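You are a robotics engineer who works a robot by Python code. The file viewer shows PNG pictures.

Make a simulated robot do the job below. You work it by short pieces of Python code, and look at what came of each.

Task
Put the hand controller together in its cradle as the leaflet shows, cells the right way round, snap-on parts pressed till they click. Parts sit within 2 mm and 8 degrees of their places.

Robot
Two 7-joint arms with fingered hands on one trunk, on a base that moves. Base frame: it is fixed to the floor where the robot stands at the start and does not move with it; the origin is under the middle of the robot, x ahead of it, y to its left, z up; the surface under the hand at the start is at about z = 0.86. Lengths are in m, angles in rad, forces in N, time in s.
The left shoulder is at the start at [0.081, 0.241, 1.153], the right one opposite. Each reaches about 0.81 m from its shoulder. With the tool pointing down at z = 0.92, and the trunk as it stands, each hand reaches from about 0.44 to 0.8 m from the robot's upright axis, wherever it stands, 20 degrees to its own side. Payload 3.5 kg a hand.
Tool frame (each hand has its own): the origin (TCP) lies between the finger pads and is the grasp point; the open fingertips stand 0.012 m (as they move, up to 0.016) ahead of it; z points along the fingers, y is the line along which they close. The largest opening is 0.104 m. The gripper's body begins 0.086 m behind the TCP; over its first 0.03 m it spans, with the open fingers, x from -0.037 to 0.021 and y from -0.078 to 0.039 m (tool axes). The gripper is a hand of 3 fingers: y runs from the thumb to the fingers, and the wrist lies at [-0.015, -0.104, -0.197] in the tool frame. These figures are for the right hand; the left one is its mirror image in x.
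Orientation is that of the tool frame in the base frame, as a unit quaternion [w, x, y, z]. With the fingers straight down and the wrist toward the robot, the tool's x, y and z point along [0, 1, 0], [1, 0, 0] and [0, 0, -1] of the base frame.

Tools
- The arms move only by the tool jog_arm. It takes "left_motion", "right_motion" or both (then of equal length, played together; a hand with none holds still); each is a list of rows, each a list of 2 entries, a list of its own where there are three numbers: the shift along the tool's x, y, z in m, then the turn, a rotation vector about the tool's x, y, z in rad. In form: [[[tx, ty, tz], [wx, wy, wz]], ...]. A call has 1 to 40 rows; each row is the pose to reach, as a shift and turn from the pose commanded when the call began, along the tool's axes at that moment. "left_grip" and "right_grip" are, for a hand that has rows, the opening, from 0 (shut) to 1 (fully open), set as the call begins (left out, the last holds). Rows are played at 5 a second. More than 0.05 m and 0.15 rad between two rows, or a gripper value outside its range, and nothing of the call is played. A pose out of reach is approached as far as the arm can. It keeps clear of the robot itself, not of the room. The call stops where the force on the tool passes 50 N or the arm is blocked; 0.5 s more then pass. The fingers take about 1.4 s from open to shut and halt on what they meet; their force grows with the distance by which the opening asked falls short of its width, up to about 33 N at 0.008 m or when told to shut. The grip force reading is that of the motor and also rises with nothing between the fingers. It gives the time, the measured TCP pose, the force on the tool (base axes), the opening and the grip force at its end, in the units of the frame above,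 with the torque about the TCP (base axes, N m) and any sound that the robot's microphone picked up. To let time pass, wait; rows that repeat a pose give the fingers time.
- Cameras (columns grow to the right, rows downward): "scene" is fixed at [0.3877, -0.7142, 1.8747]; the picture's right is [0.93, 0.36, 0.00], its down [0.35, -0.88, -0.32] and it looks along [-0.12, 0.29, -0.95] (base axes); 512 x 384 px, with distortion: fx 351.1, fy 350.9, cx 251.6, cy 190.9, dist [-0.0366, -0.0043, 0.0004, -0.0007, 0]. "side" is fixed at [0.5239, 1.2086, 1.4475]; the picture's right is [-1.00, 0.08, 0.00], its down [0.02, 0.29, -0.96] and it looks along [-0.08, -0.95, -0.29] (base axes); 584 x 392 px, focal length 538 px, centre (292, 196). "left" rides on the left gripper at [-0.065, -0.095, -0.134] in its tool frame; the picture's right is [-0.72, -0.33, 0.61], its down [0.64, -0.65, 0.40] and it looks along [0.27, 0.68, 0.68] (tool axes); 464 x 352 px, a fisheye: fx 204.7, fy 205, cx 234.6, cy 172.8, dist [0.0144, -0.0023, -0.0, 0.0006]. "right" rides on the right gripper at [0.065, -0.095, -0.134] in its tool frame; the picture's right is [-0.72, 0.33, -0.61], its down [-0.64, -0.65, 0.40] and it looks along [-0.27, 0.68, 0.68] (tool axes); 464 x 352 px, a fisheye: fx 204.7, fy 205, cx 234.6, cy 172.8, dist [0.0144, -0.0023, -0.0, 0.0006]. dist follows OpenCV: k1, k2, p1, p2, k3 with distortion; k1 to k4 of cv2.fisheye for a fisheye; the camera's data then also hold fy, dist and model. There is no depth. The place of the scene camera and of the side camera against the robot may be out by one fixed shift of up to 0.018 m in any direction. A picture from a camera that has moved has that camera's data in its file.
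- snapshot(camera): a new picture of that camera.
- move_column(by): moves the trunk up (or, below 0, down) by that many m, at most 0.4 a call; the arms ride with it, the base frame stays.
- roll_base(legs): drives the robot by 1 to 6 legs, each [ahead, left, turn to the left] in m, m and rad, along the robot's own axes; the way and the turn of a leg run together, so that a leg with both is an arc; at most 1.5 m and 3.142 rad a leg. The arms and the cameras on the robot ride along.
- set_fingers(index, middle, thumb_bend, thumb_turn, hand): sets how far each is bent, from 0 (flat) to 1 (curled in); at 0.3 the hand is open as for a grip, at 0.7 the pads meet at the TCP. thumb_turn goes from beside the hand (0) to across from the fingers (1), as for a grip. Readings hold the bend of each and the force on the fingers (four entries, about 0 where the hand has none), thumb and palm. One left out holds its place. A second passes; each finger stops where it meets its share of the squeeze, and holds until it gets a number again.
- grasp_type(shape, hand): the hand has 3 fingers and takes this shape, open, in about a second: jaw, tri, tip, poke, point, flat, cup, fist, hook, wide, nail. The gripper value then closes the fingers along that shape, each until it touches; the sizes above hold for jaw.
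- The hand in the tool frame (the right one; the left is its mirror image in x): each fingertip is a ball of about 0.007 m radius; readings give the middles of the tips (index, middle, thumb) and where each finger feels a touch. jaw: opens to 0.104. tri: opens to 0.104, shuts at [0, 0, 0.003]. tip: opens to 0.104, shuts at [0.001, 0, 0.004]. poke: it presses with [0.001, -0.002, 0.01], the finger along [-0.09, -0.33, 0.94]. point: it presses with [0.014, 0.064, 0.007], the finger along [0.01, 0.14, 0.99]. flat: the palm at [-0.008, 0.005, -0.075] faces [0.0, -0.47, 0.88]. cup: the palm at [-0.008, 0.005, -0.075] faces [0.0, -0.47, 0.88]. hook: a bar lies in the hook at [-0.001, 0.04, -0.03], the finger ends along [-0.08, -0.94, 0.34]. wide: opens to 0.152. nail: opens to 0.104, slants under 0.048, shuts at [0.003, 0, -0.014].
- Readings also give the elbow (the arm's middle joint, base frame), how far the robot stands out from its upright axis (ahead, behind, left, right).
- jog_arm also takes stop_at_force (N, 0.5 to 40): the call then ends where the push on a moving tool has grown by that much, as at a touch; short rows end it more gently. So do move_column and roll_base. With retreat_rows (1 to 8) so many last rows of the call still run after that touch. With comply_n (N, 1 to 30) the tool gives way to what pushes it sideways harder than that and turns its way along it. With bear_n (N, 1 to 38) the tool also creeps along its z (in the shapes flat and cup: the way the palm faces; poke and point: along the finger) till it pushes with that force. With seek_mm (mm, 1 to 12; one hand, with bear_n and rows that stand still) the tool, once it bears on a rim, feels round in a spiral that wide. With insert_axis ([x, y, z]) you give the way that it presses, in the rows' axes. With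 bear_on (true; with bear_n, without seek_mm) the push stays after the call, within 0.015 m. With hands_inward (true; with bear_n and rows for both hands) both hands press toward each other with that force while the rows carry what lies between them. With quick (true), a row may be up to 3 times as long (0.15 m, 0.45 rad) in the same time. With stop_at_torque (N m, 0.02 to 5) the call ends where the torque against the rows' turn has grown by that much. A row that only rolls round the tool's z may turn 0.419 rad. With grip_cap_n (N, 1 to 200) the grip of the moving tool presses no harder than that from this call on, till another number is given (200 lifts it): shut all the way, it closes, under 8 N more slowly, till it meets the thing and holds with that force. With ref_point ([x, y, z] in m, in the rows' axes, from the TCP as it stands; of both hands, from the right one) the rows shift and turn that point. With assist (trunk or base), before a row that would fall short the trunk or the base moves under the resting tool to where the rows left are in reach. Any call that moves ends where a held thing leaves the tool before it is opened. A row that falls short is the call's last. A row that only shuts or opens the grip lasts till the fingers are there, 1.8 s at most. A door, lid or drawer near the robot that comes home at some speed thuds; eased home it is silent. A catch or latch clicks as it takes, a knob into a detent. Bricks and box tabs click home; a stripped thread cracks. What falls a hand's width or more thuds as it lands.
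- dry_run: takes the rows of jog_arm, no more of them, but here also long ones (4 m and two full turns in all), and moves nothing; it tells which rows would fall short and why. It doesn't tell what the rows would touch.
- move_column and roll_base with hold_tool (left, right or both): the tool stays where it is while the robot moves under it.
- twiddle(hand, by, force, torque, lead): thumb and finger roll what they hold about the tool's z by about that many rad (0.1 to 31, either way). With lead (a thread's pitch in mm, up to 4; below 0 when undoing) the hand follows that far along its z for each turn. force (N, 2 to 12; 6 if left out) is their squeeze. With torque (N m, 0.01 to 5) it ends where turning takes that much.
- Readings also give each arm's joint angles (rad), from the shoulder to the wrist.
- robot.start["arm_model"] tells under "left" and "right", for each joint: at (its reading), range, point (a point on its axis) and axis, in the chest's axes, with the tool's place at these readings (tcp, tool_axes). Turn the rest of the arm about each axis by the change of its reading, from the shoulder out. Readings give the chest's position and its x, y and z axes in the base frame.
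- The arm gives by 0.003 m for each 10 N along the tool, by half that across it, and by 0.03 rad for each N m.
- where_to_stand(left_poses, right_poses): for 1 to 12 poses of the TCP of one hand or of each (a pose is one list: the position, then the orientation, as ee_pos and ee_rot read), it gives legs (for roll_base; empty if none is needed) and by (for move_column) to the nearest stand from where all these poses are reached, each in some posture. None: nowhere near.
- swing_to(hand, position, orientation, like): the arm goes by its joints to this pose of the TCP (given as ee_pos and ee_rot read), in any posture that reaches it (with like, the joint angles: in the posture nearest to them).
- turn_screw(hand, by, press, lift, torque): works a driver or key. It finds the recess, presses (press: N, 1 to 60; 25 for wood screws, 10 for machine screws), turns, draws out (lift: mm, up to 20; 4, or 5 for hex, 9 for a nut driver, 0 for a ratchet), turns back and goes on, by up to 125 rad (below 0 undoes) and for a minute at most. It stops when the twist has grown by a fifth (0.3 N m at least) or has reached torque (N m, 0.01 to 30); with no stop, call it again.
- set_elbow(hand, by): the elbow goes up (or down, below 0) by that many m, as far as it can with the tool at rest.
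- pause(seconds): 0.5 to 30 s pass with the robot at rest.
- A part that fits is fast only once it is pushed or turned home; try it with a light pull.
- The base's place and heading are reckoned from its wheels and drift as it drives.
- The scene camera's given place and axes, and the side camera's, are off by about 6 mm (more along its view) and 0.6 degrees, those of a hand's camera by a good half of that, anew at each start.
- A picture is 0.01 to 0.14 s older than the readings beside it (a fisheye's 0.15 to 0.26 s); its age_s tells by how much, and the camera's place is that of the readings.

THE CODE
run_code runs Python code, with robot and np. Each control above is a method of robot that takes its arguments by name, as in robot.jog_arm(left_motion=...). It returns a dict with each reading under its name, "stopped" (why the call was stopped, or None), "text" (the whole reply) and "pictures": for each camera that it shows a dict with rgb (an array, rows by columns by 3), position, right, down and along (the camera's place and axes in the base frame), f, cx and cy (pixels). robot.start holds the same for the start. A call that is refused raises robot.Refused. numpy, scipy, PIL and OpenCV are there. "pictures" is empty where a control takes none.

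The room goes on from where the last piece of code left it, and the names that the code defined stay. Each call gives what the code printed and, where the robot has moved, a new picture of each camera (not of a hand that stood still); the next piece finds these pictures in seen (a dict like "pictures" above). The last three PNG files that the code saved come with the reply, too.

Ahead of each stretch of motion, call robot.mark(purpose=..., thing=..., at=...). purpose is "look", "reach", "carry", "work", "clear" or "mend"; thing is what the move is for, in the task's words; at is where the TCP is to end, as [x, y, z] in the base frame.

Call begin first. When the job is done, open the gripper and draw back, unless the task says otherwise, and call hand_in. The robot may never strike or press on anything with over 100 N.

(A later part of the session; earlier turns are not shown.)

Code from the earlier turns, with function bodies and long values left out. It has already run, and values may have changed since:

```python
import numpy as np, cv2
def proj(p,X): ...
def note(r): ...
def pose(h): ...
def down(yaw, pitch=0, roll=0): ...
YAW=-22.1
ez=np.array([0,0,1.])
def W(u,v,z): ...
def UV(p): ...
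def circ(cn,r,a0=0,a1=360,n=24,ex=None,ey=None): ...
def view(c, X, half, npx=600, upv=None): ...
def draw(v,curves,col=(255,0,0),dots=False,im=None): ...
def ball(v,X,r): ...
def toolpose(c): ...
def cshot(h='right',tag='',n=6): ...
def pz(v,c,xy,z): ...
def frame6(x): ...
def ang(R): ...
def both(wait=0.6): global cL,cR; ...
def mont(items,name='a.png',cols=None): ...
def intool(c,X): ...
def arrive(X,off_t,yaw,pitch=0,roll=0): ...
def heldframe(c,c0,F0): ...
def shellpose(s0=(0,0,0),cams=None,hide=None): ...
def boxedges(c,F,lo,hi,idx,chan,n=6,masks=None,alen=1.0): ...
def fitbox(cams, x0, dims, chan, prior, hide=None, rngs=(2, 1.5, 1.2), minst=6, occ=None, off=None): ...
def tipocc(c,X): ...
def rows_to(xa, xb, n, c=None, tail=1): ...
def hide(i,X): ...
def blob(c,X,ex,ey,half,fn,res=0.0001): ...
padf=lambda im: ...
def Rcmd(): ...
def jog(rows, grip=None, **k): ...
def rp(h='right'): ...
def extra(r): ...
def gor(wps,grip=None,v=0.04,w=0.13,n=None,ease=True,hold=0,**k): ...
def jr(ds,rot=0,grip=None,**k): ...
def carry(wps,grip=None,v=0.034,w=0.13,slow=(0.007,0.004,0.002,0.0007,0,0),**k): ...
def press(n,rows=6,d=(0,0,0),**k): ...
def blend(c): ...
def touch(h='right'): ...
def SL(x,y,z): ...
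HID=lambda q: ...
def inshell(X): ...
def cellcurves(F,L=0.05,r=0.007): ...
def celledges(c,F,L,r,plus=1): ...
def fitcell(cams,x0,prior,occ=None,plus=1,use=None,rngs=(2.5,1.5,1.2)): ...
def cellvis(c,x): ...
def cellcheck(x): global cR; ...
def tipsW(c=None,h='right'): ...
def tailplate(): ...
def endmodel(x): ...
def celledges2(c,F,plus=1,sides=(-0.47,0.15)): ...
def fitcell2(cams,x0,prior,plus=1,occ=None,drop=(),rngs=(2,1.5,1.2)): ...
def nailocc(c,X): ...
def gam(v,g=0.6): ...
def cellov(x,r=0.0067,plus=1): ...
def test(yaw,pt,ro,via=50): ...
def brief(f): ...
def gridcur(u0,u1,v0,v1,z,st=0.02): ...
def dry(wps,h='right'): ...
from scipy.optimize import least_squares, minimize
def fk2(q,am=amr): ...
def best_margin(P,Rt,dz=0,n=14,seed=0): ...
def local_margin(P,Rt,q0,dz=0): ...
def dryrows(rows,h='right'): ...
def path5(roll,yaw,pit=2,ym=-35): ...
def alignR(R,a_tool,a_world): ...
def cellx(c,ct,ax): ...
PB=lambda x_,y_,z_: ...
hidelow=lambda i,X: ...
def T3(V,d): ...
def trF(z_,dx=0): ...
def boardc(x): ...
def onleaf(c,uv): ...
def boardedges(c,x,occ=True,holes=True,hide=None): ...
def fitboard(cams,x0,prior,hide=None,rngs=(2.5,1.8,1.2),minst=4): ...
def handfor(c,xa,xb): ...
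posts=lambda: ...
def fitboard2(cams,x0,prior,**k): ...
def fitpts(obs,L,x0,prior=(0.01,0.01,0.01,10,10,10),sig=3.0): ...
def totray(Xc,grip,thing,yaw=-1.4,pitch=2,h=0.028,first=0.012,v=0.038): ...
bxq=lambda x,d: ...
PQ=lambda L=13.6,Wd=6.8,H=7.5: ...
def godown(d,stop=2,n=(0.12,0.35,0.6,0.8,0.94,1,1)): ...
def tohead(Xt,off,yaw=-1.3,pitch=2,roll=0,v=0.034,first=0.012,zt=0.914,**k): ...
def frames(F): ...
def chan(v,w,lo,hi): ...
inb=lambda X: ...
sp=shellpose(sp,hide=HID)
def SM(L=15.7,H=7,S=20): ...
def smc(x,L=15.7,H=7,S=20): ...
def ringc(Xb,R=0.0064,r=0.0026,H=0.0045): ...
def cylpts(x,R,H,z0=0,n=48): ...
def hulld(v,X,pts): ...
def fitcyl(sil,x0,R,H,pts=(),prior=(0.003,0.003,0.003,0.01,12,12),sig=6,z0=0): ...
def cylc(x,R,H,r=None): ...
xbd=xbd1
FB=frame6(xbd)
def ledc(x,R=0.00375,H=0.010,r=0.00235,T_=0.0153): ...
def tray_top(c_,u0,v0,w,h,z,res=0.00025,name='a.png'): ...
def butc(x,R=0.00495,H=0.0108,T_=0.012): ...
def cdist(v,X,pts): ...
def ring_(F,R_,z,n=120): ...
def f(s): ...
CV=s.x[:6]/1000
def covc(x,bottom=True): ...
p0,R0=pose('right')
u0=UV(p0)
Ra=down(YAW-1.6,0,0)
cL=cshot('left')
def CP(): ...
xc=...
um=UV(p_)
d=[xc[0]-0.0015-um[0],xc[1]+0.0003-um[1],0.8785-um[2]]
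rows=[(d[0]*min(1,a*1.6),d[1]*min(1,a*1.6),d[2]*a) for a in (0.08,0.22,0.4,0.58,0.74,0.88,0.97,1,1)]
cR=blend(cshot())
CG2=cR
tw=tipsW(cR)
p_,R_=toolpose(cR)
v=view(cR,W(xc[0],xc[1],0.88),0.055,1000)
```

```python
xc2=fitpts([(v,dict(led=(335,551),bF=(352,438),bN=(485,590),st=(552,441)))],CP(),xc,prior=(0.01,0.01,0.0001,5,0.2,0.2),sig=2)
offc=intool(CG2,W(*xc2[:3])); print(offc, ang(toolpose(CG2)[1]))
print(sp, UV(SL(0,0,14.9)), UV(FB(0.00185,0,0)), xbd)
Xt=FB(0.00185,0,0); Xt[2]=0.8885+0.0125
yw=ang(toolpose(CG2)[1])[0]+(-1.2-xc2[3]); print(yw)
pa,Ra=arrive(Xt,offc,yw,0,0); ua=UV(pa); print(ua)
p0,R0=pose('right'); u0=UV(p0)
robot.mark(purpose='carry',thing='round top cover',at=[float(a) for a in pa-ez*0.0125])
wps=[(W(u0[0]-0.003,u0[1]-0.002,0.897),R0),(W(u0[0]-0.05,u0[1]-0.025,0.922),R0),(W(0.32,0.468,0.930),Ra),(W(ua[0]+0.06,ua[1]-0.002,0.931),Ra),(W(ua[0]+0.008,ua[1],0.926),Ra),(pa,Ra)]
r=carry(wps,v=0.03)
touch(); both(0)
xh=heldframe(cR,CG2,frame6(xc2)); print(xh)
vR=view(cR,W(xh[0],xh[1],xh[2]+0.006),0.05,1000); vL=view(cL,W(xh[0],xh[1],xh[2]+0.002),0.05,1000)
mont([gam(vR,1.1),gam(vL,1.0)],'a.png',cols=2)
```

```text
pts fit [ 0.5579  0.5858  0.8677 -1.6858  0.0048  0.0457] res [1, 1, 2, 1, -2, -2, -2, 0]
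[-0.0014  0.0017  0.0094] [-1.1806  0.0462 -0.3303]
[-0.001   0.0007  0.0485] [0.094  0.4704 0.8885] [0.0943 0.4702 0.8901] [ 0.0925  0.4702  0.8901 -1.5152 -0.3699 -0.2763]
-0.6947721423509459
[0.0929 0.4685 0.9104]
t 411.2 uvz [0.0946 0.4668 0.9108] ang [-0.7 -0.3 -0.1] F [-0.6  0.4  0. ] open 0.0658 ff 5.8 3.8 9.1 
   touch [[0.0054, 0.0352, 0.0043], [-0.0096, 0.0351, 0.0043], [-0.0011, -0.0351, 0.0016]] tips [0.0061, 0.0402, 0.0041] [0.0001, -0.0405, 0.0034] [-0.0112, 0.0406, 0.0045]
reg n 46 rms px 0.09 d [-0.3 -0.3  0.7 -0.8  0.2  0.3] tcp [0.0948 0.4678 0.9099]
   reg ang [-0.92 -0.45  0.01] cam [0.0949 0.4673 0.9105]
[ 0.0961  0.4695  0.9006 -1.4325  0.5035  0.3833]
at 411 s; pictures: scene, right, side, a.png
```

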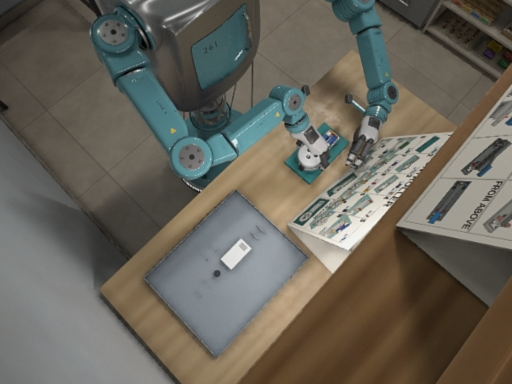

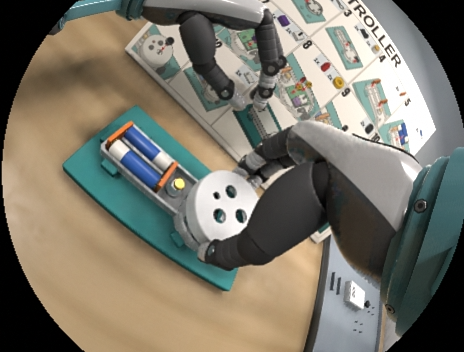

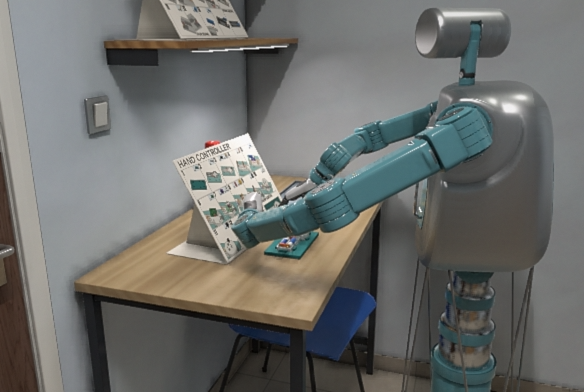

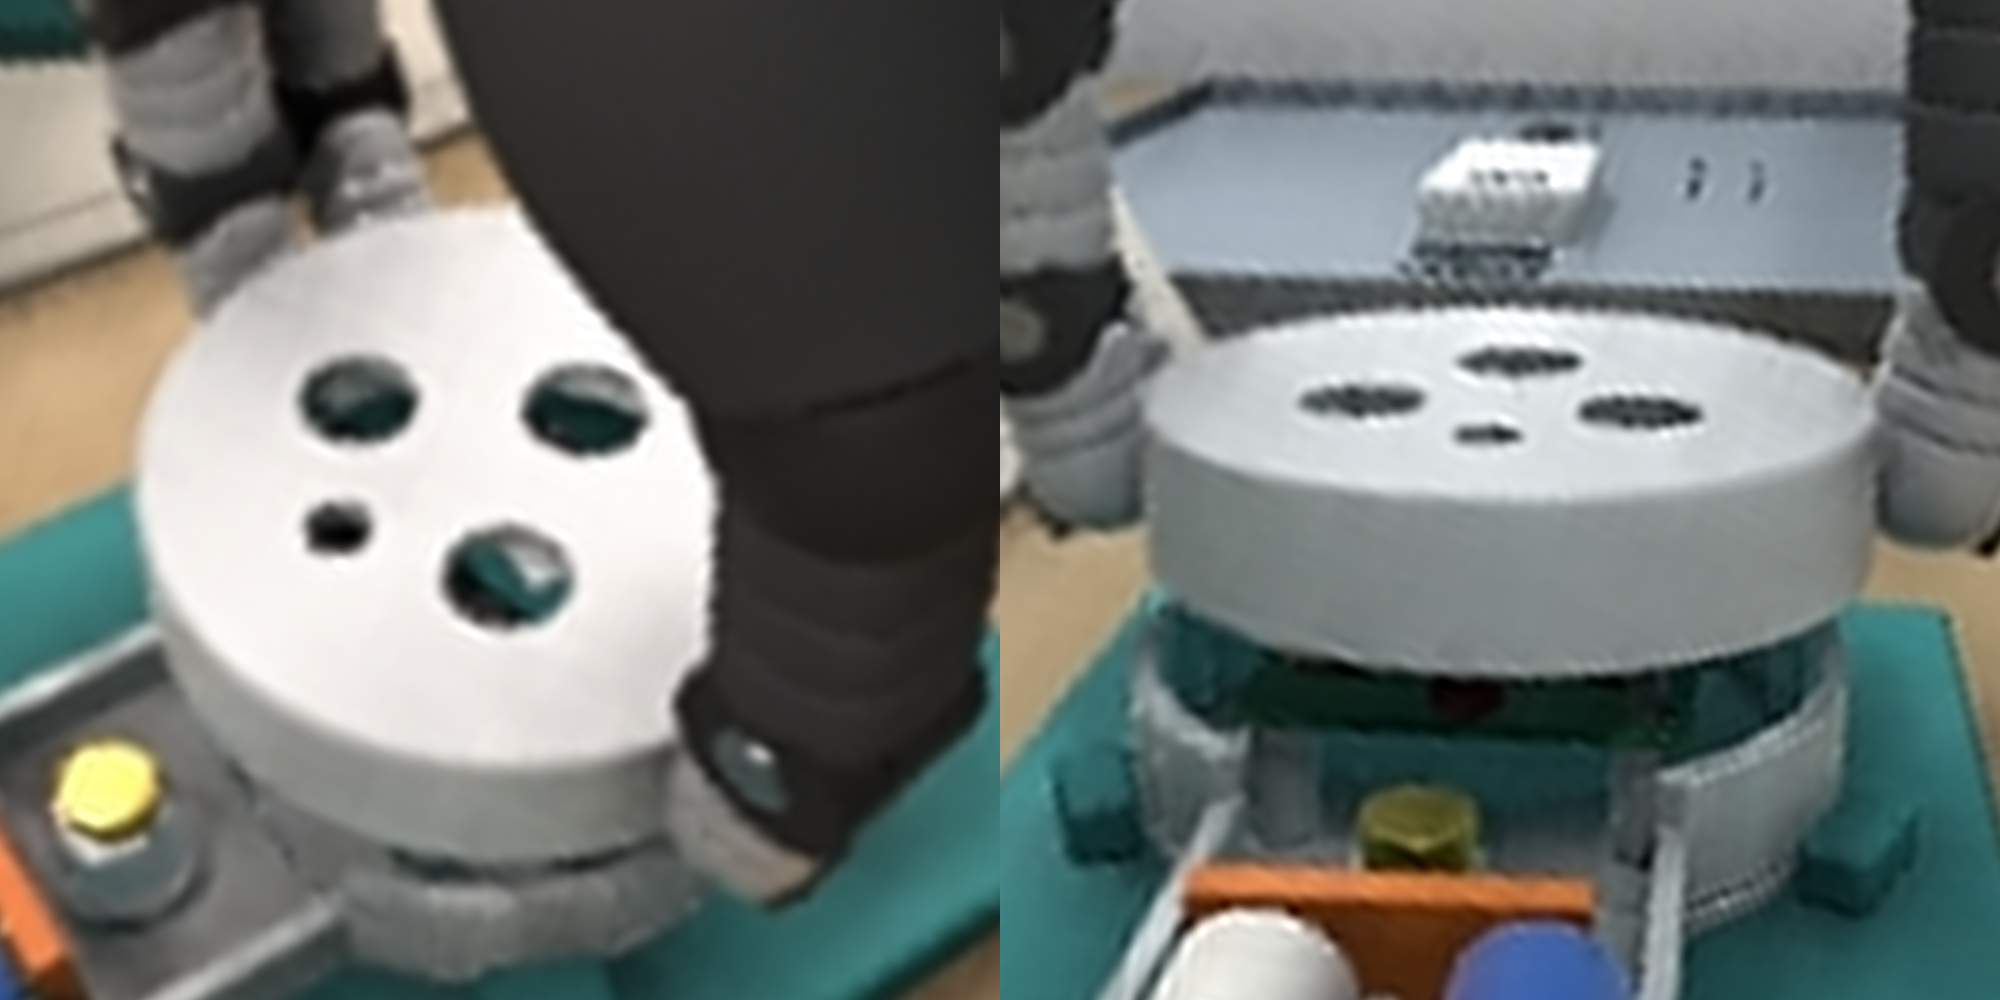

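```python
def fitcov(obs,rims,x0,prior=(0.004,0.004,0.004,4,3,3),sig=2.5):
    x0=np.array(x0,float); pr=np.array(prior,float); L=CP()
    def f(s):
        F=frame6(x0+s*pr); o=[]
        for vv,ob in obs:
            for k,q in ob.items(): o+=list(proj(vv,np.array([F(*(np.array(L[k])/1000))]))[0]-q)
        for vv,z,P_ in rims: o+=cdist(vv,ring_(F,CV[0],z),P_)
        return np.r_[np.array(o)/sig,s]
    s=least_squares(f,np.zeros(6),loss='soft_l1',jac=lambda s:np.array([(f(s+e*0.01)-f(s-e*0.01))/0.02 for e in np.eye(6)]).T)
    x=x0+s.x*pr; print('cov',x.round(4),(s.fun[:-6]*sig).round(0).astype(int).tolist()); return x
xv=fitcov([(vR,dict(led=(338,526),bF=(358,398),bN=(508,578),st=(586,408))),(vL,dict(led=(488,435),bF=(362,401),bN=(640,412),st=(520,361)))],
 [(vR,CV[1],[(137,480),(200,322),(450,208),(260,690),(500,768)]),(vL,CV[1],[(143,415),(510,308),(876,425),(510,497)]),(vL,0,[(510,675),(300,653),(720,660)])],xh)
print(brief(HID)); print(brief(shellpose))
sp=shellpose(sp,hide=HID); print(sp, UV(SL(0,0,14.9)))
Fs=frame6([*UV(SL(0,0,0)),sp[2],0,0])
cur=covc(xv)+[circ(SL(0,0,14.9),0.0358,n=72),circ(SL(0,0,0),0.0358,n=72)]+boardc(xbd)
mont([draw(gam(vR,0.9),cur),draw(gam(vL,0.8),cur)],'a.png',cols=2)
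```

```text
cov [ 0.0967  0.4689  0.8999 -0.9195  0.6404  0.6029] [4, 5, 6, 5, 0, -1, 1, 4, -5, 2, 1, 1, -7, 1, -2, 1, 3, -1, 1, 5, 3, 0, 3, -4, 1, -12, -13, -17]
q None None <SLI2> 0 <TUP2> [] -0.012 compare_op:< RET;
cams copy to_bool pop_jump_if_true:to L1 ; cR cL <TUP2> =cams; <LIS0> =base; cams get_iter for_iter:to L7 =c; shedges + NULL c <code object <lambda> at 0x7f3 make_function (2) get_iter for_iter:to L6 =e; occluded + NULL c, e 1 [] (2) unary_invert =ok; hide pop_jump_if_none:to L4 ok, hide UV + NULL e 1 [] (1) (1) unary_invert &= =ok; ok any + NULL|self (0) to_bool pop_jump_if_true:to L5 jump_backward:to L3 base append + NULL|self c, e 1 [] ok [] e 2 [] ok [] e 3 [] <TUP4> (1) ; jump_backward:to L3 end_for ; jump_backward:to L2 end_for ; base <TUP1> <code object md at 0x7f321a595 make_function set_function_attribute:closure =md; fitedges + NULL md, s0 (1.8, 1.2) 12 <LIS0> (0.002, 0.002, 1.5) list_extend ('minst', 'prior') (5) RET;
fit [-0.001   0.0006 -0.0282] n 33 rms px 0.33
[-0.001   0.0006 -0.0282] [0.094  0.4703 0.8885]
at 411 s; pictures: a.png
```

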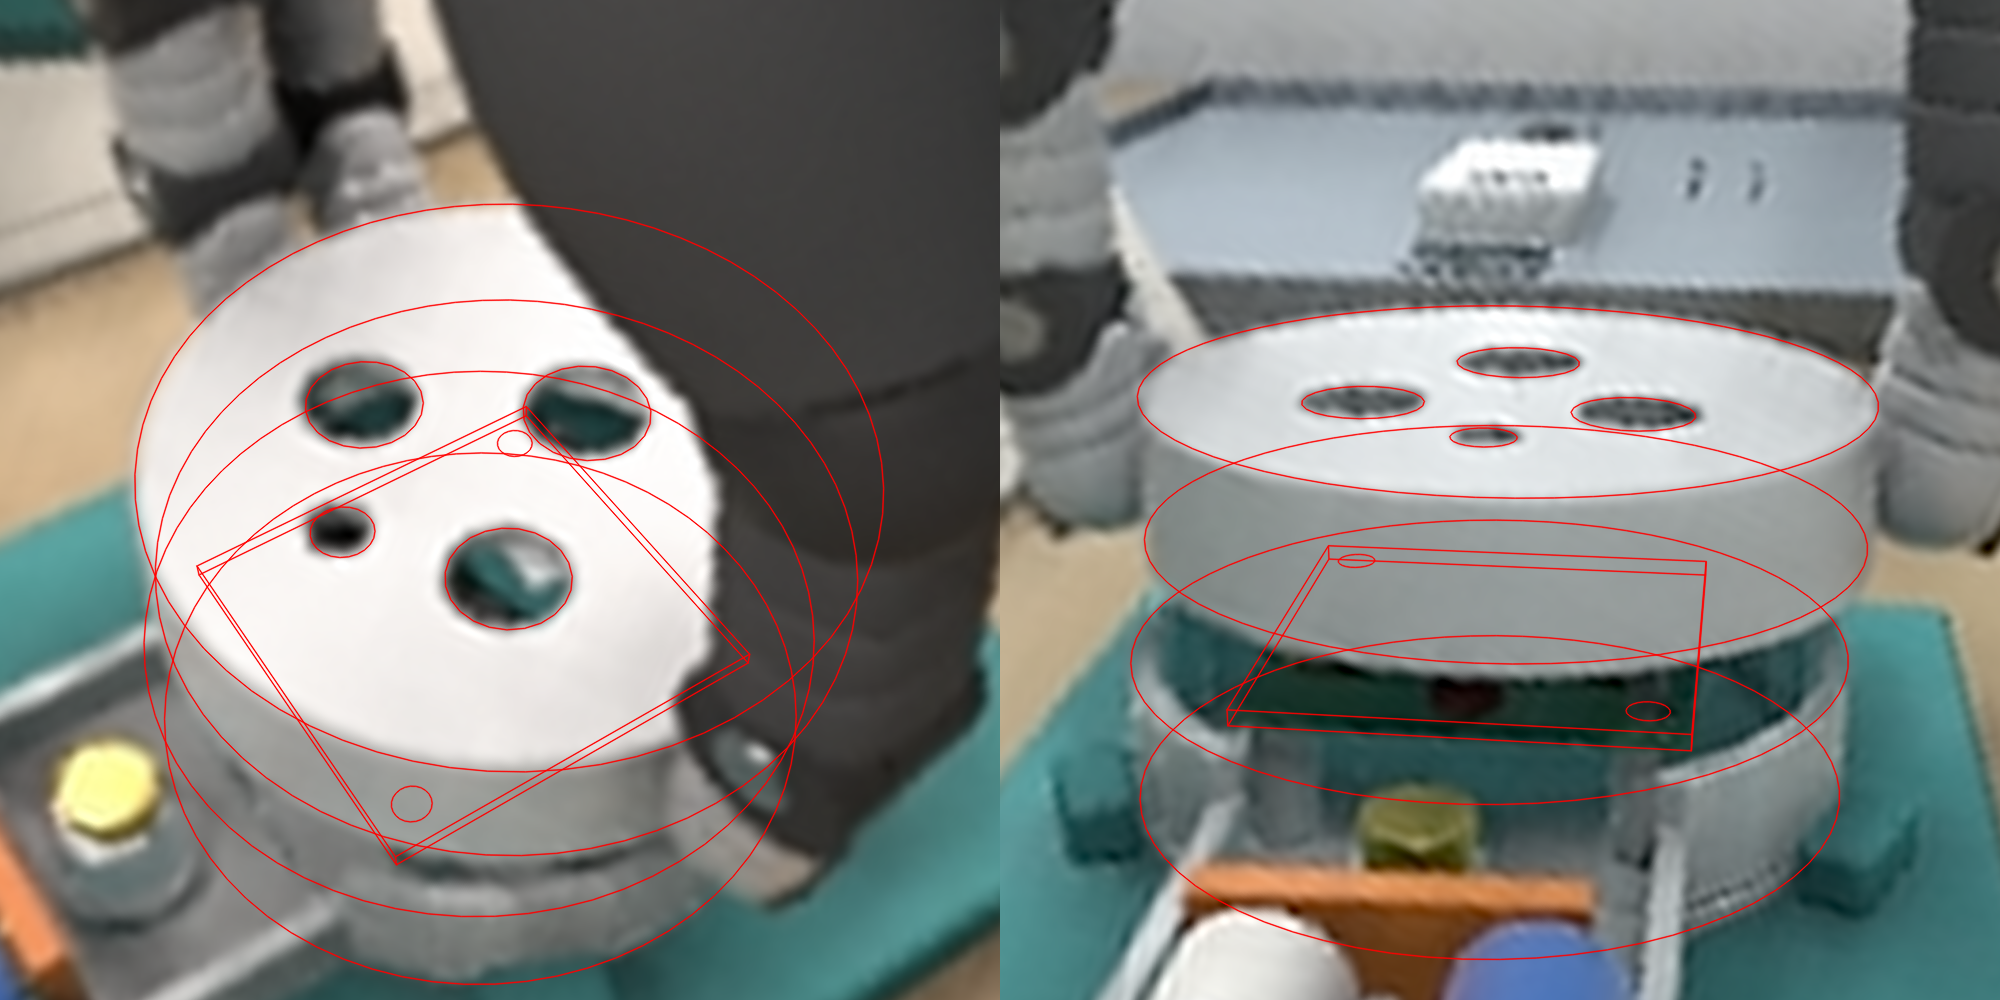

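```python
CV[1]=0.0157; xv0=xv.copy(); xv0[2]-=0.00125; xv0[0]-=0.0001; xv0[1]+=0.0001; CC0=cR
xt=np.array([0.0941,0.4702,0.8885+0.0068,-0.9,0,0])
r=jog(rows_to(xv0,xt,4,tail=2),stop_at_force=2)
both(0)
xv=heldframe(cR,CC0,frame6(xv0)); print(xv)
vR=view(cR,W(xv[0]-0.006,xv[1],xv[2]+0.013),0.032,900); vL=view(cL,W(xv[0],xv[1],xv[2]+0.002),0.042,900)
cur=covc(xv)+[circ(SL(0,0,14.9),0.0358,n=72)]
mont([gam(vR,0.7),gam(vL,0.8),draw(gam(vR,0.7),cur),draw(gam(vL,0.8),cur)],'a.png',cols=2)
```

```text
t 412.6 uvz [0.0921 0.4683 0.908 ] ang [-0.9  0.2 -0.5] F [-0.   0.1 -0.7] open 0.0658 ff 5.8 3.9 9.1 
reg n 47 rms px 0.09 d [ 0.7 -0.5  0.7 -0.5  0.2 -0.4] tcp [0.0924 0.4686 0.9069]
   reg ang [-0.98  0.09 -0.6 ] cam [0.092  0.4677 0.9068]
[ 0.0943  0.4697  0.8956 -0.966   0.0965 -0.0081]
at 413 s; pictures: scene, right, side, a.png
```

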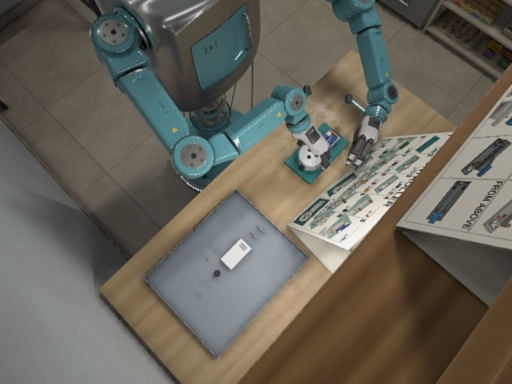

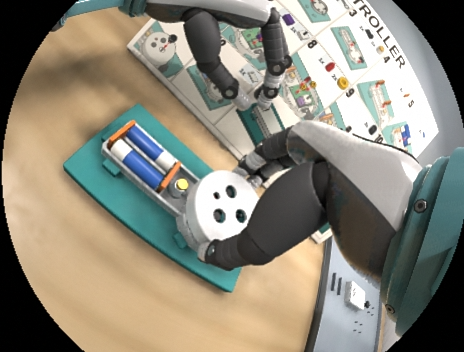

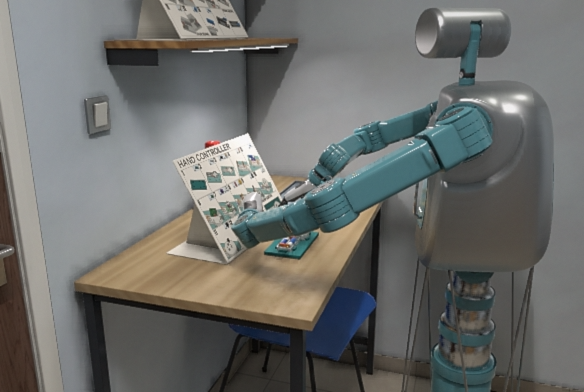

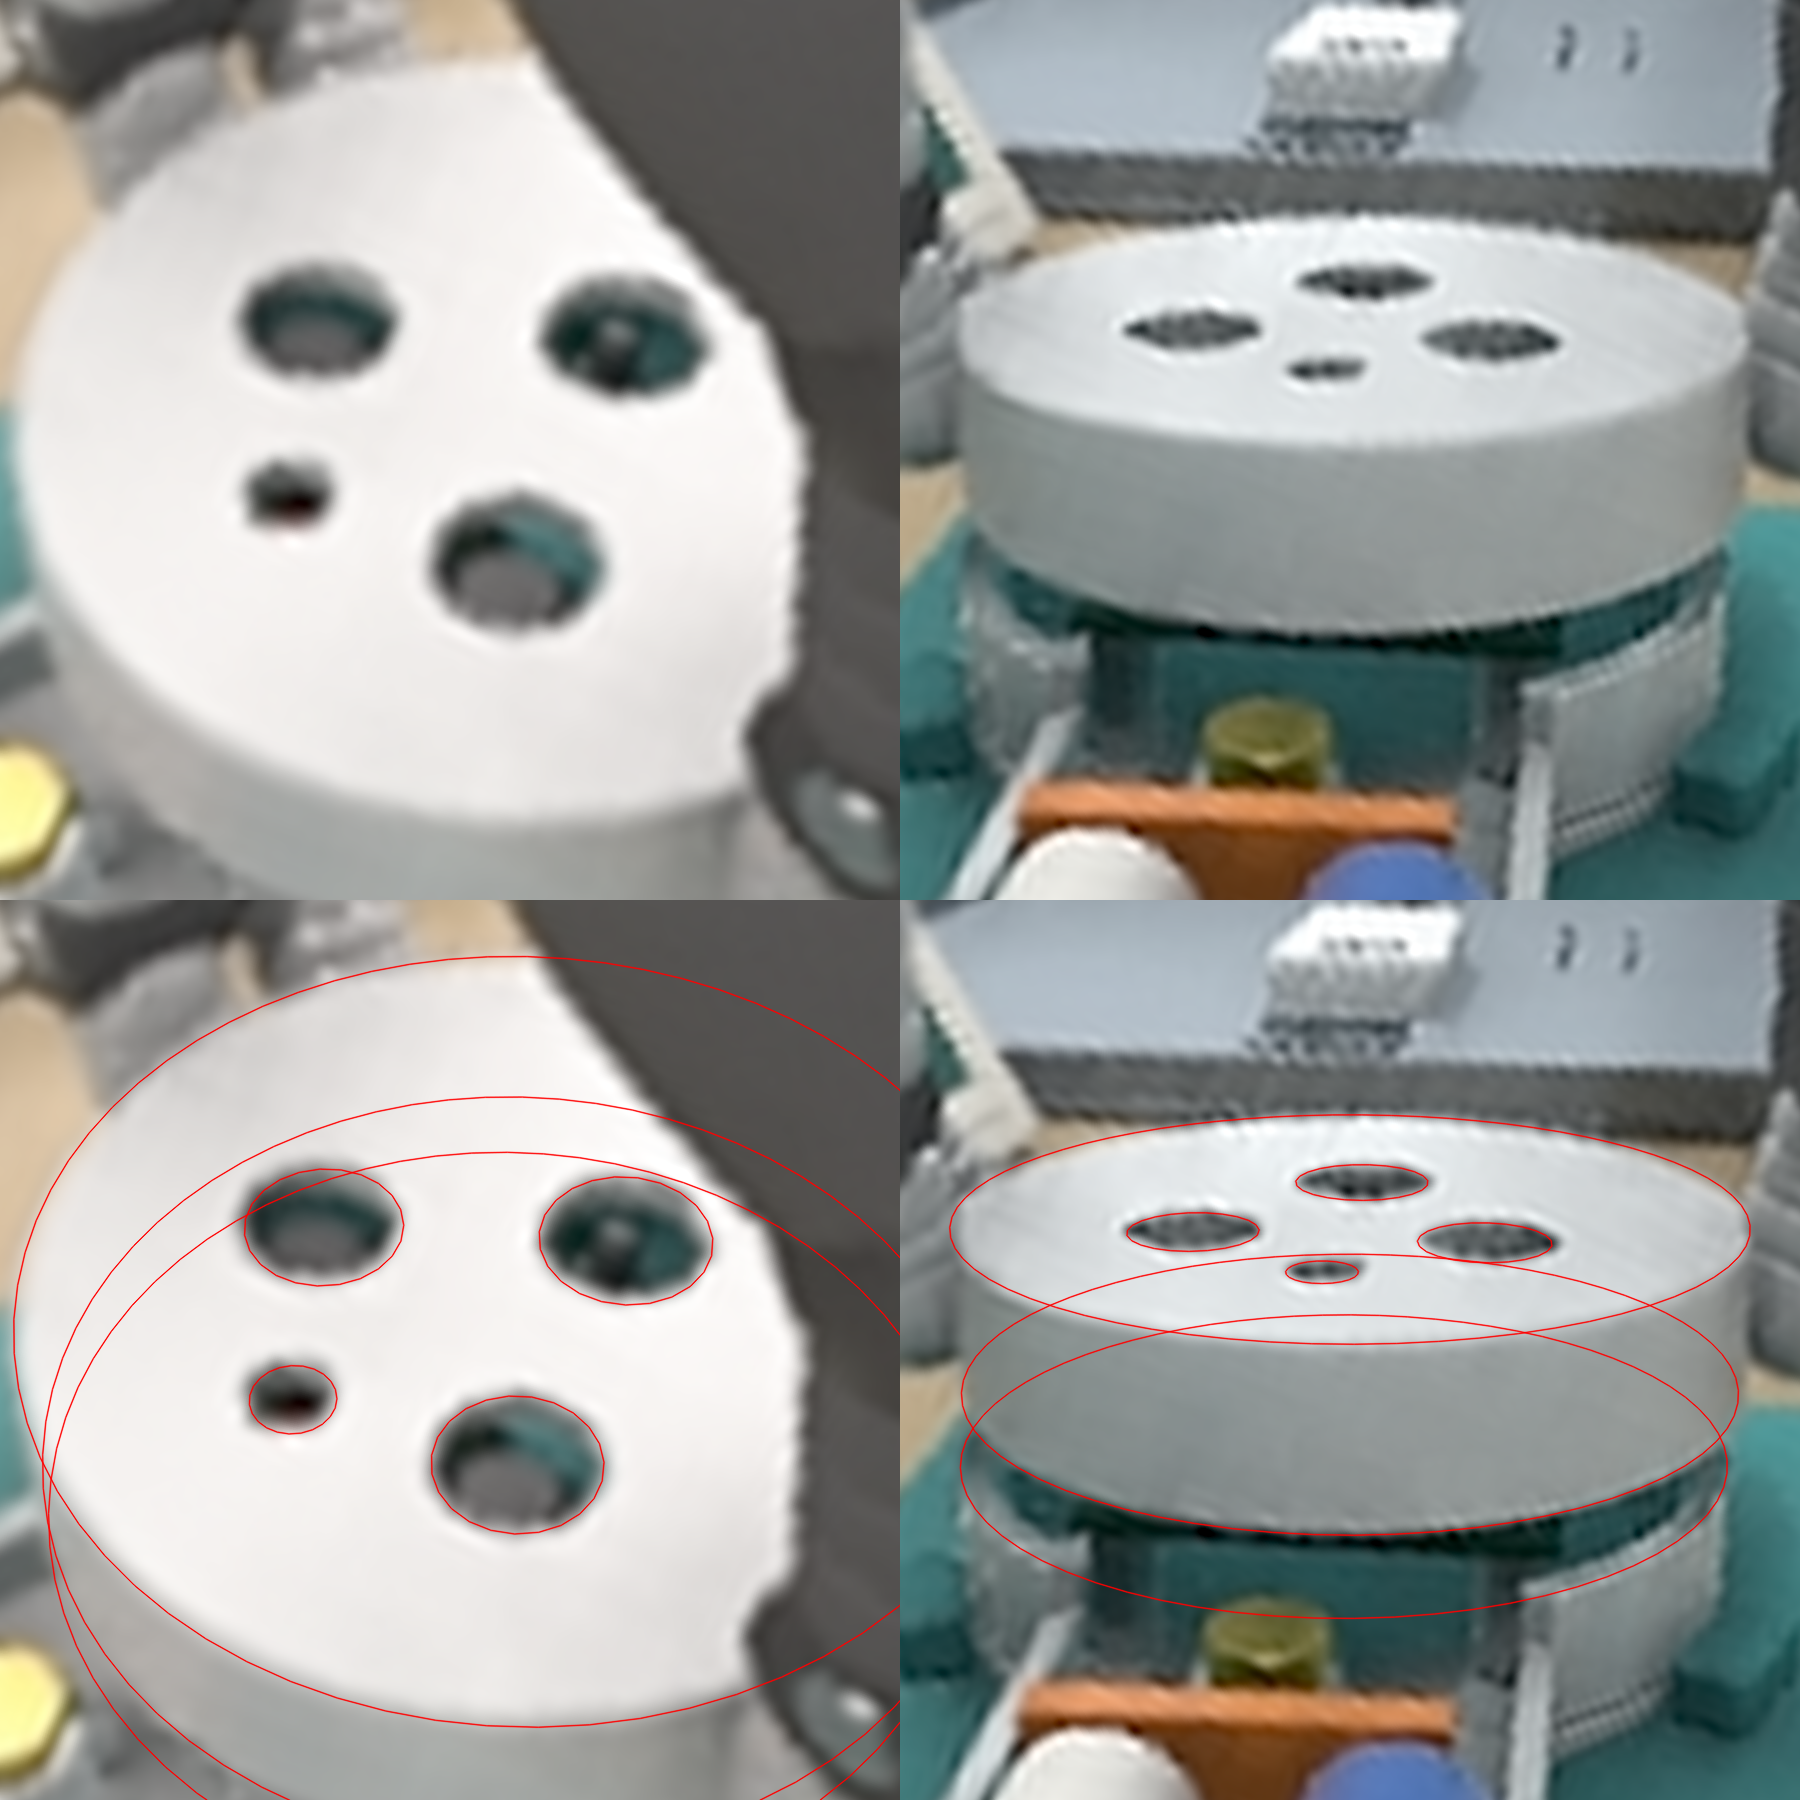

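```python
zt_=xv[2]+0.0157
for nm,hp,pp_,zp in [('stick',(624,336),(617,332),0.9097),('near',(517,562),(510,594),0.9076),('far',(319,322),(315,354),0.9076),('led',(289,494),(294,535),0.9054)]:
    print(nm,((pz(vR,cR,pp_,zp)-pz(vR,cR,hp,zt_))*1000).round(1))
```

```text
stick [ 0.7  1.7 -1.6]
near [-0.3  0.3 -3.7]
far [-0.3  0.4 -3.7]
led [ 0.6  0.8 -5.9]
at 413 s; pictures: none, as the robot has not moved
```

```python
r=jr([(-0.0001,0.0004,-0.0008),(-0.0002,0.0004,-0.002),(-0.0002,0.0004,-0.0033),(-0.0002,0.0004,-0.0046),(-0.0002,0.0004,-0.0056),(-0.0002,0.0004,-0.0057)],stop_at_force=2.5)
touch(); both(0)
xv=heldframe(cR,CC0,frame6(xv0)); print(xv)
vR=view(cR,W(xv[0]-0.006,xv[1],xv[2]+0.013),0.032,900); vL=view(cL,W(xv[0],xv[1],xv[2]+0.004),0.042,900)
mont([gam(vR,0.7),gam(vL,0.8)],'a.png',cols=2)
```

```text
t 414.1 uvz [0.091  0.4682 0.9023] ang [-0.9  0.2 -0.5] F [0.  0.2 0.5] open 0.0659 ff 5.5 3.9 9.1 
   touch [[0.0048, 0.0363, 0.0029], [-0.0106, 0.0347, 0.0043], [-0.0006, -0.0352, 0.0029]] tips [0.0061, 0.0402, 0.0041] [0.0001, -0.0405, 0.0034] [-0.0112, 0.0406, 0.0045]
reg n 47 rms px 0.09 d [-0.1 -0.4  1.  -0.8 -0.1  1.4] tcp [0.0916 0.4698 0.9018]
   reg ang [-0.95  0.09 -0.62] cam [0.0916 0.469  0.9025]
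[ 0.0935  0.4709  0.8905 -0.9353  0.0962 -0.0233]
at 414 s; pictures: scene, right, side, a.png
```

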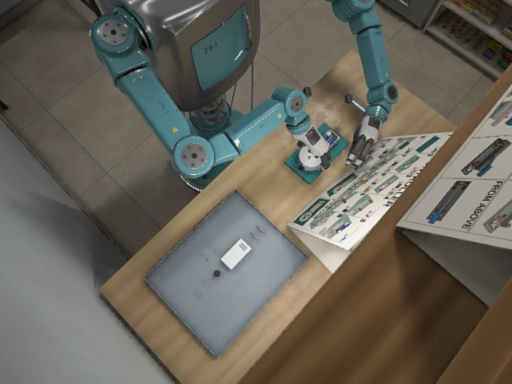

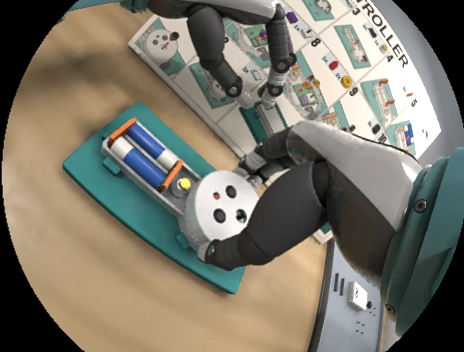

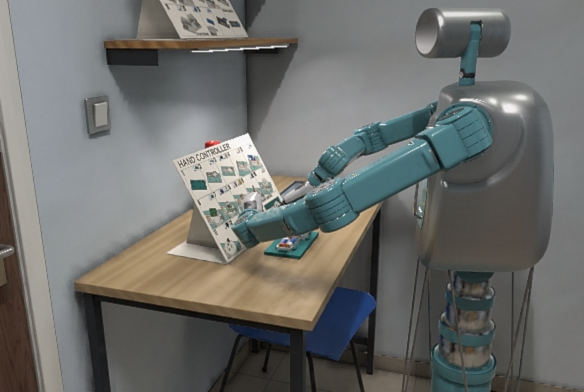

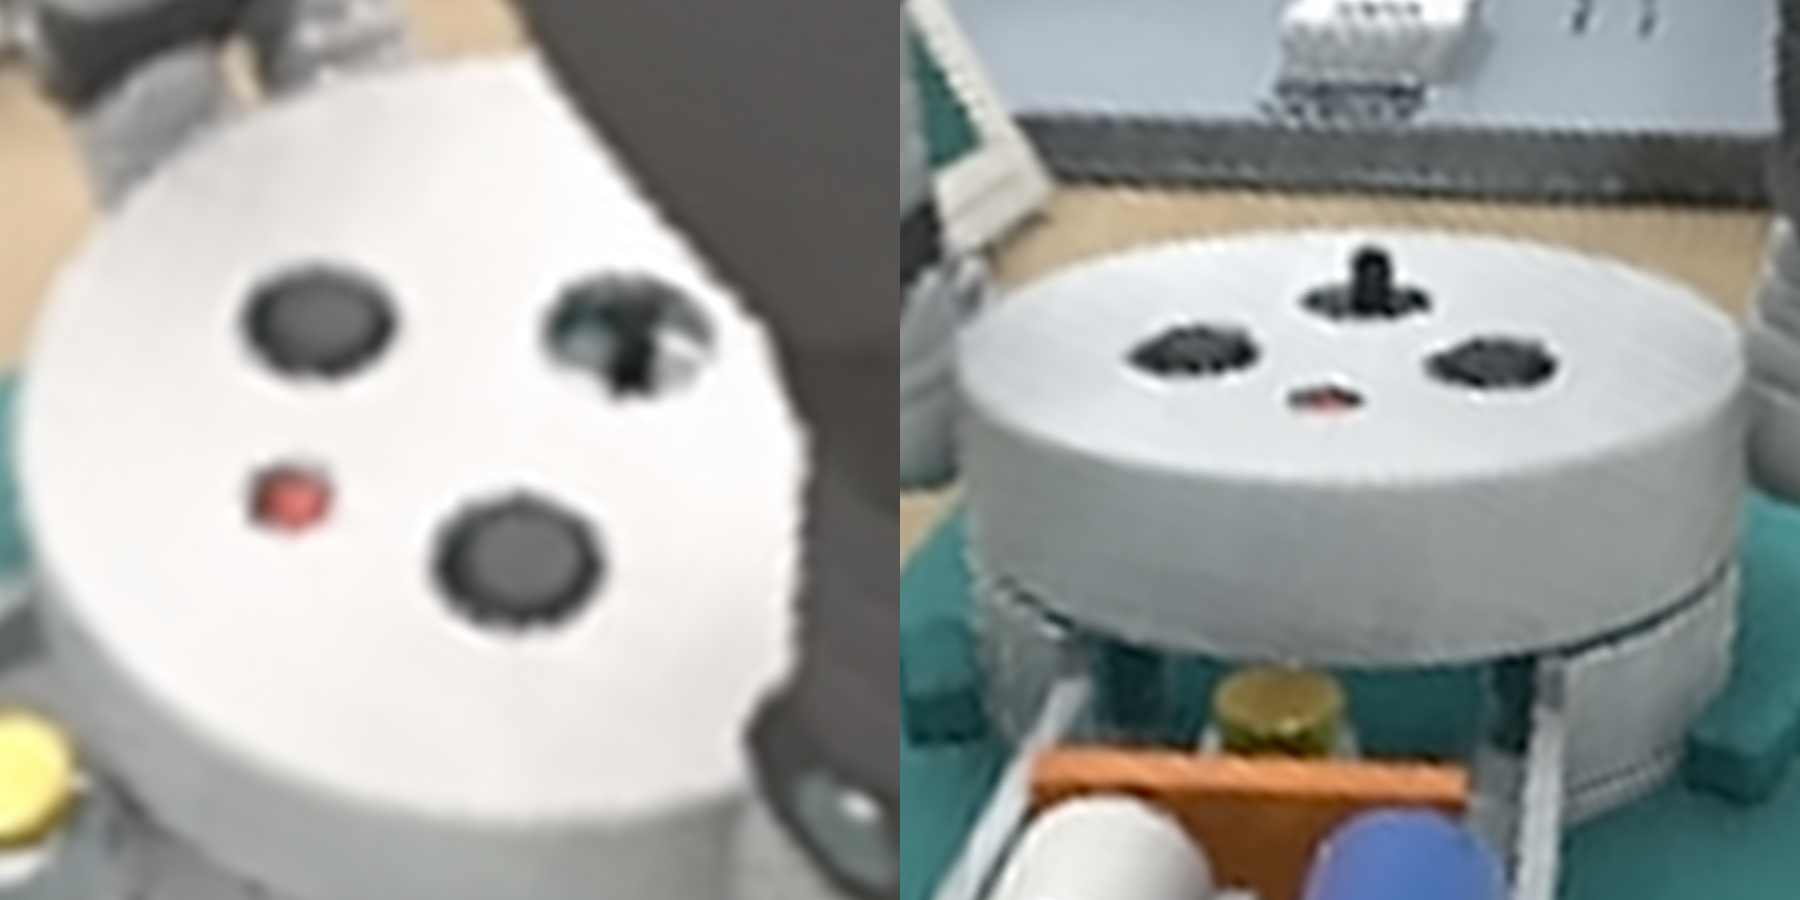

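```python
robot.mark(purpose='work',thing='round top cover',at=[float(a) for a in pose('right')[0]-ez*0.002])
r=press(10,rows=8)
touch(); both(0)
xv=heldframe(cR,CC0,frame6(xv0)); print(xv)
vR=view(cR,W(0.088,0.4703,0.902),0.04,900); vL=view(cL,W(0.094,0.4703,0.894),0.042,900)
mont([gam(vR,0.7),gam(vL,0.8)],'a.png',cols=2)
```

```text
t 415.9 uvz [0.0921 0.4695 0.9   ] ang [-1.1  0.1 -0.3] F [ 1.6 -1.5 10. ] open 0.0658 ff 5.1 3.9 9.9 
   | heard: snap
   touch [[0.0051, 0.035, 0.0041], [-0.0099, 0.0349, 0.0041], [-0.0016, -0.0349, 0.0028]] tips [0.0061, 0.0402, 0.0041] [0.0001, -0.0405, 0.0034] [-0.0112, 0.0406, 0.0045]
reg n 46 rms px 0.07 d [ 0.7 -0.4  1.8 -1.1  0.7  0.7] tcp [0.092  0.4703 0.8985]
   reg ang [-0.97  0.04 -0.33] cam [0.0911 0.4688 0.8992]
[ 0.0938  0.4715  0.8872 -0.9616  0.1524  0.2642]
at 416 s; pictures: scene, side, a.png
```

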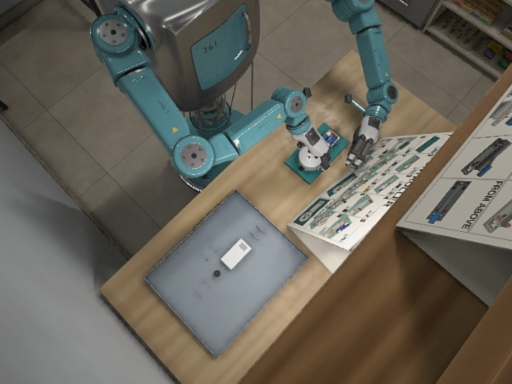

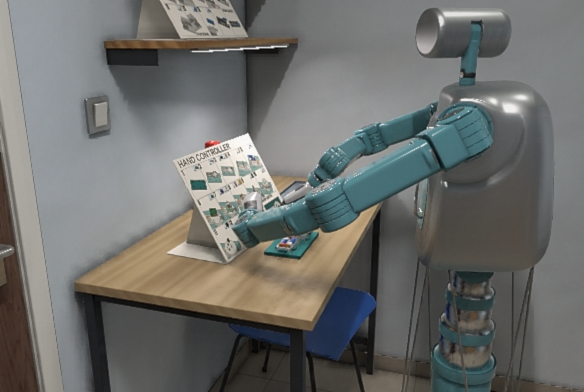

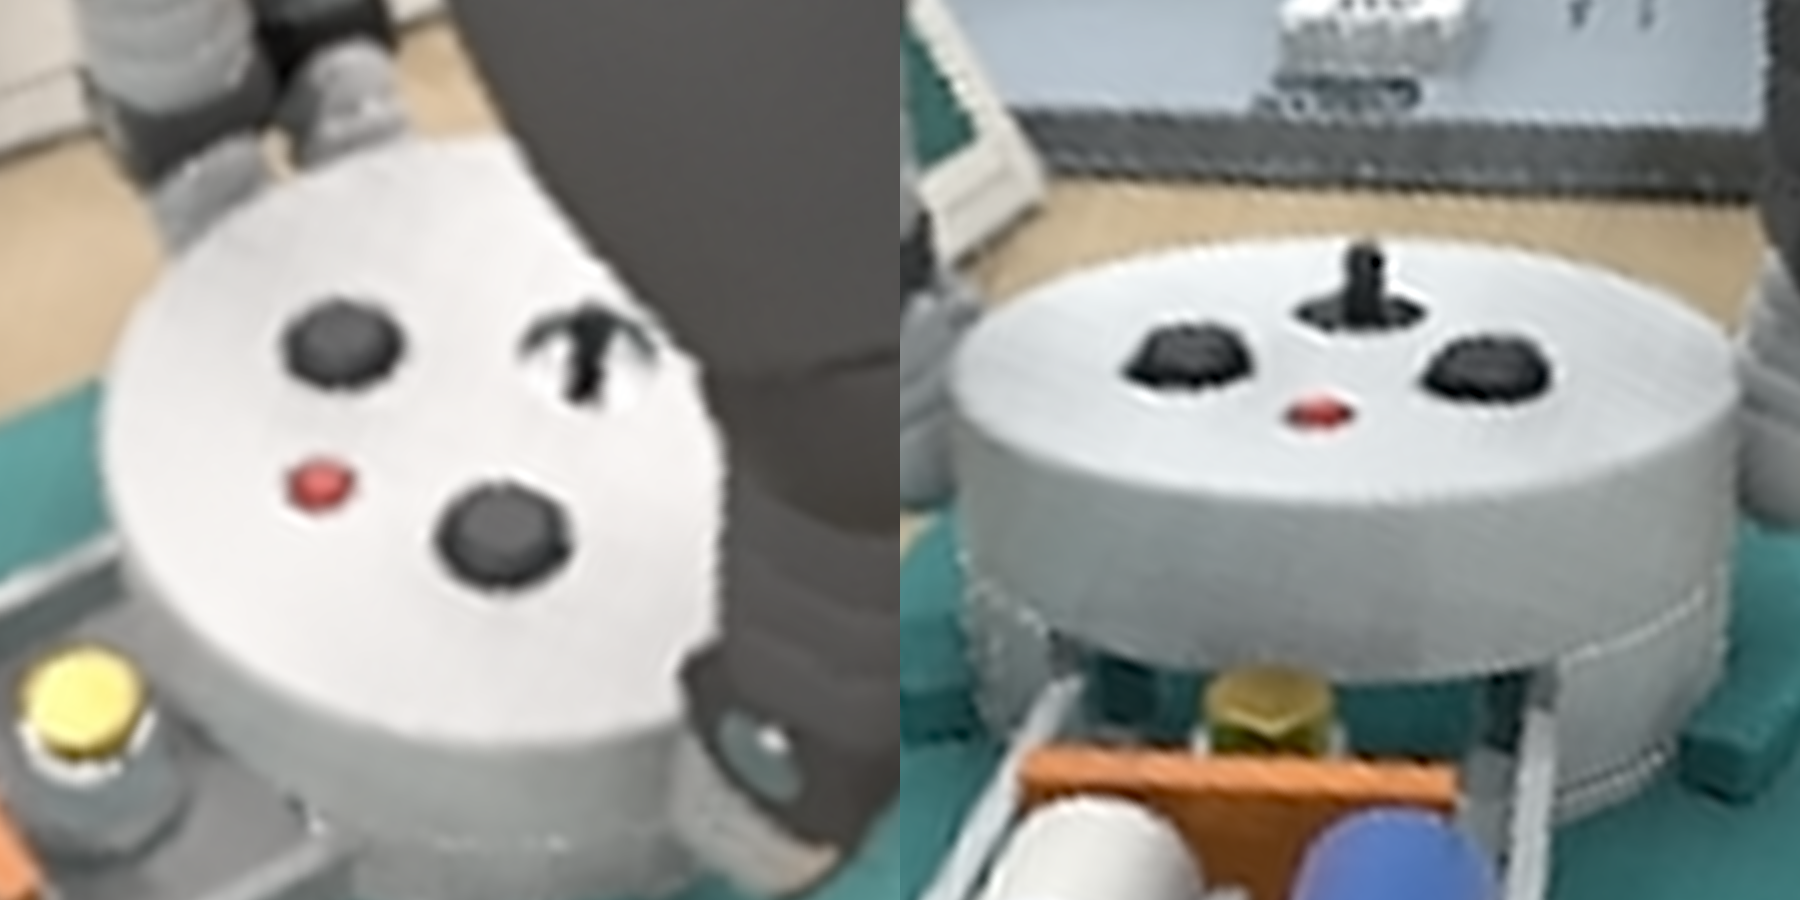

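```python
import inspect
rp()
```

```text
t 415.9 uvz [0.0921 0.4695 0.9   ] ang [-1.1  0.1 -0.3] F [ 1.6 -1.5 10. ] open 0.0658 ff 5.1 3.9 9.9
at 416 s; pictures: none, as the robot has not moved
```

```python
items=[]
Xc=W(0.528,0.498,0.877)
for nm in ['CH1','CG1','CG2','BH1','BG1','LH','LG','RH2','SG','SG3','BG2']:
    c=globals()[nm]
    try:
        v=view(c,Xc,0.022,400)
        items.append((nm,v))
        print(nm, np.round(UV(c['position']),3) if True else '', round(float(np.linalg.norm(np.array(c['position'])-Xc)),3))
    except Exception as e:
        print(nm,'ERR',e)
print(type(items[0][1]), items[0][1].keys() if isinstance(items[0][1],dict) else '')
print(brief(mont))
```

```text
CH1 [0.492 0.49  1.043] 0.17
CG1 [0.491 0.494 1.011] 0.139
CG2 [0.492 0.494 1.009] 0.137
BH1 [0.323 0.424 1.013] 0.257
BG1 [0.322 0.424 0.988] 0.246
LH [0.441 0.411 1.017] 0.186
LG [0.44  0.412 0.993] 0.169
RH2 [0.545 0.328 1.011] 0.217
SG [0.58  0.4   0.995] 0.162
SG3 [0.582 0.402 1.016] 0.178
BG2 [0.58  0.357 1.006] 0.198
<class 'dict'> dict_keys(['rgb', 'position', 'right', 'down', 'along', 'f', 'cx', 'cy', 'src'])
items get_iter i swap <LIS0> swap get_iter for_iter:to L4 =i; np clip + NULL|self isinstance + NULL i dict (2) to_bool pop_jump_if_false:to L2 i 'rgb' [] jump_forward:to L3 i 0 255 (3) astype + NULL|self np uint8 (1) list_append jump_backward:to L1 end_for ; =ims; =i; cols copy to_bool pop_jump_if_true:to L5 ; len + NULL ims (1) =cols; max + NULL <code object <genexpr> at 0x7f make_function ims get_iter (0) (1) =H; max + NULL <code object <genexpr> at 0x7f make_function ims get_iter (0) (1) =Wd; len + NULL ims (1) unary_negative cols // unary_negative =rows; np zeros + NULL|self rows, H * cols, Wd * 3 <TUP3> np uint8 (2) =out; enumerate + NULL ims (1) get_iter for_iter:to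 L7 unpack_sequence =k, i; i, out k, cols // H * k, cols // H * i shape 0 [] + <SLI2> k, cols % Wd * k, cols % Wd * i shape 1 [] + <SLI2> <TUP2> =; jump_backward:to L6 end_for ; save + NULL out, name (2) ; return_const:None swap ; swap =i; reraise
at 416 s; pictures: none, as the robot has not moved
```

```python
VC={nm:view(globals()[nm],Xc,0.022,500) for nm in ['CH1','CG1','BH1','LH','LG','RH2','SG','BG2']}
mont([gam(v['rgb']) if False else np.clip(255*(v['rgb']/255.)**0.6,0,255) for v in VC.values()],'a.png',4)
```

```text
at 416 s; pictures: a.png
```

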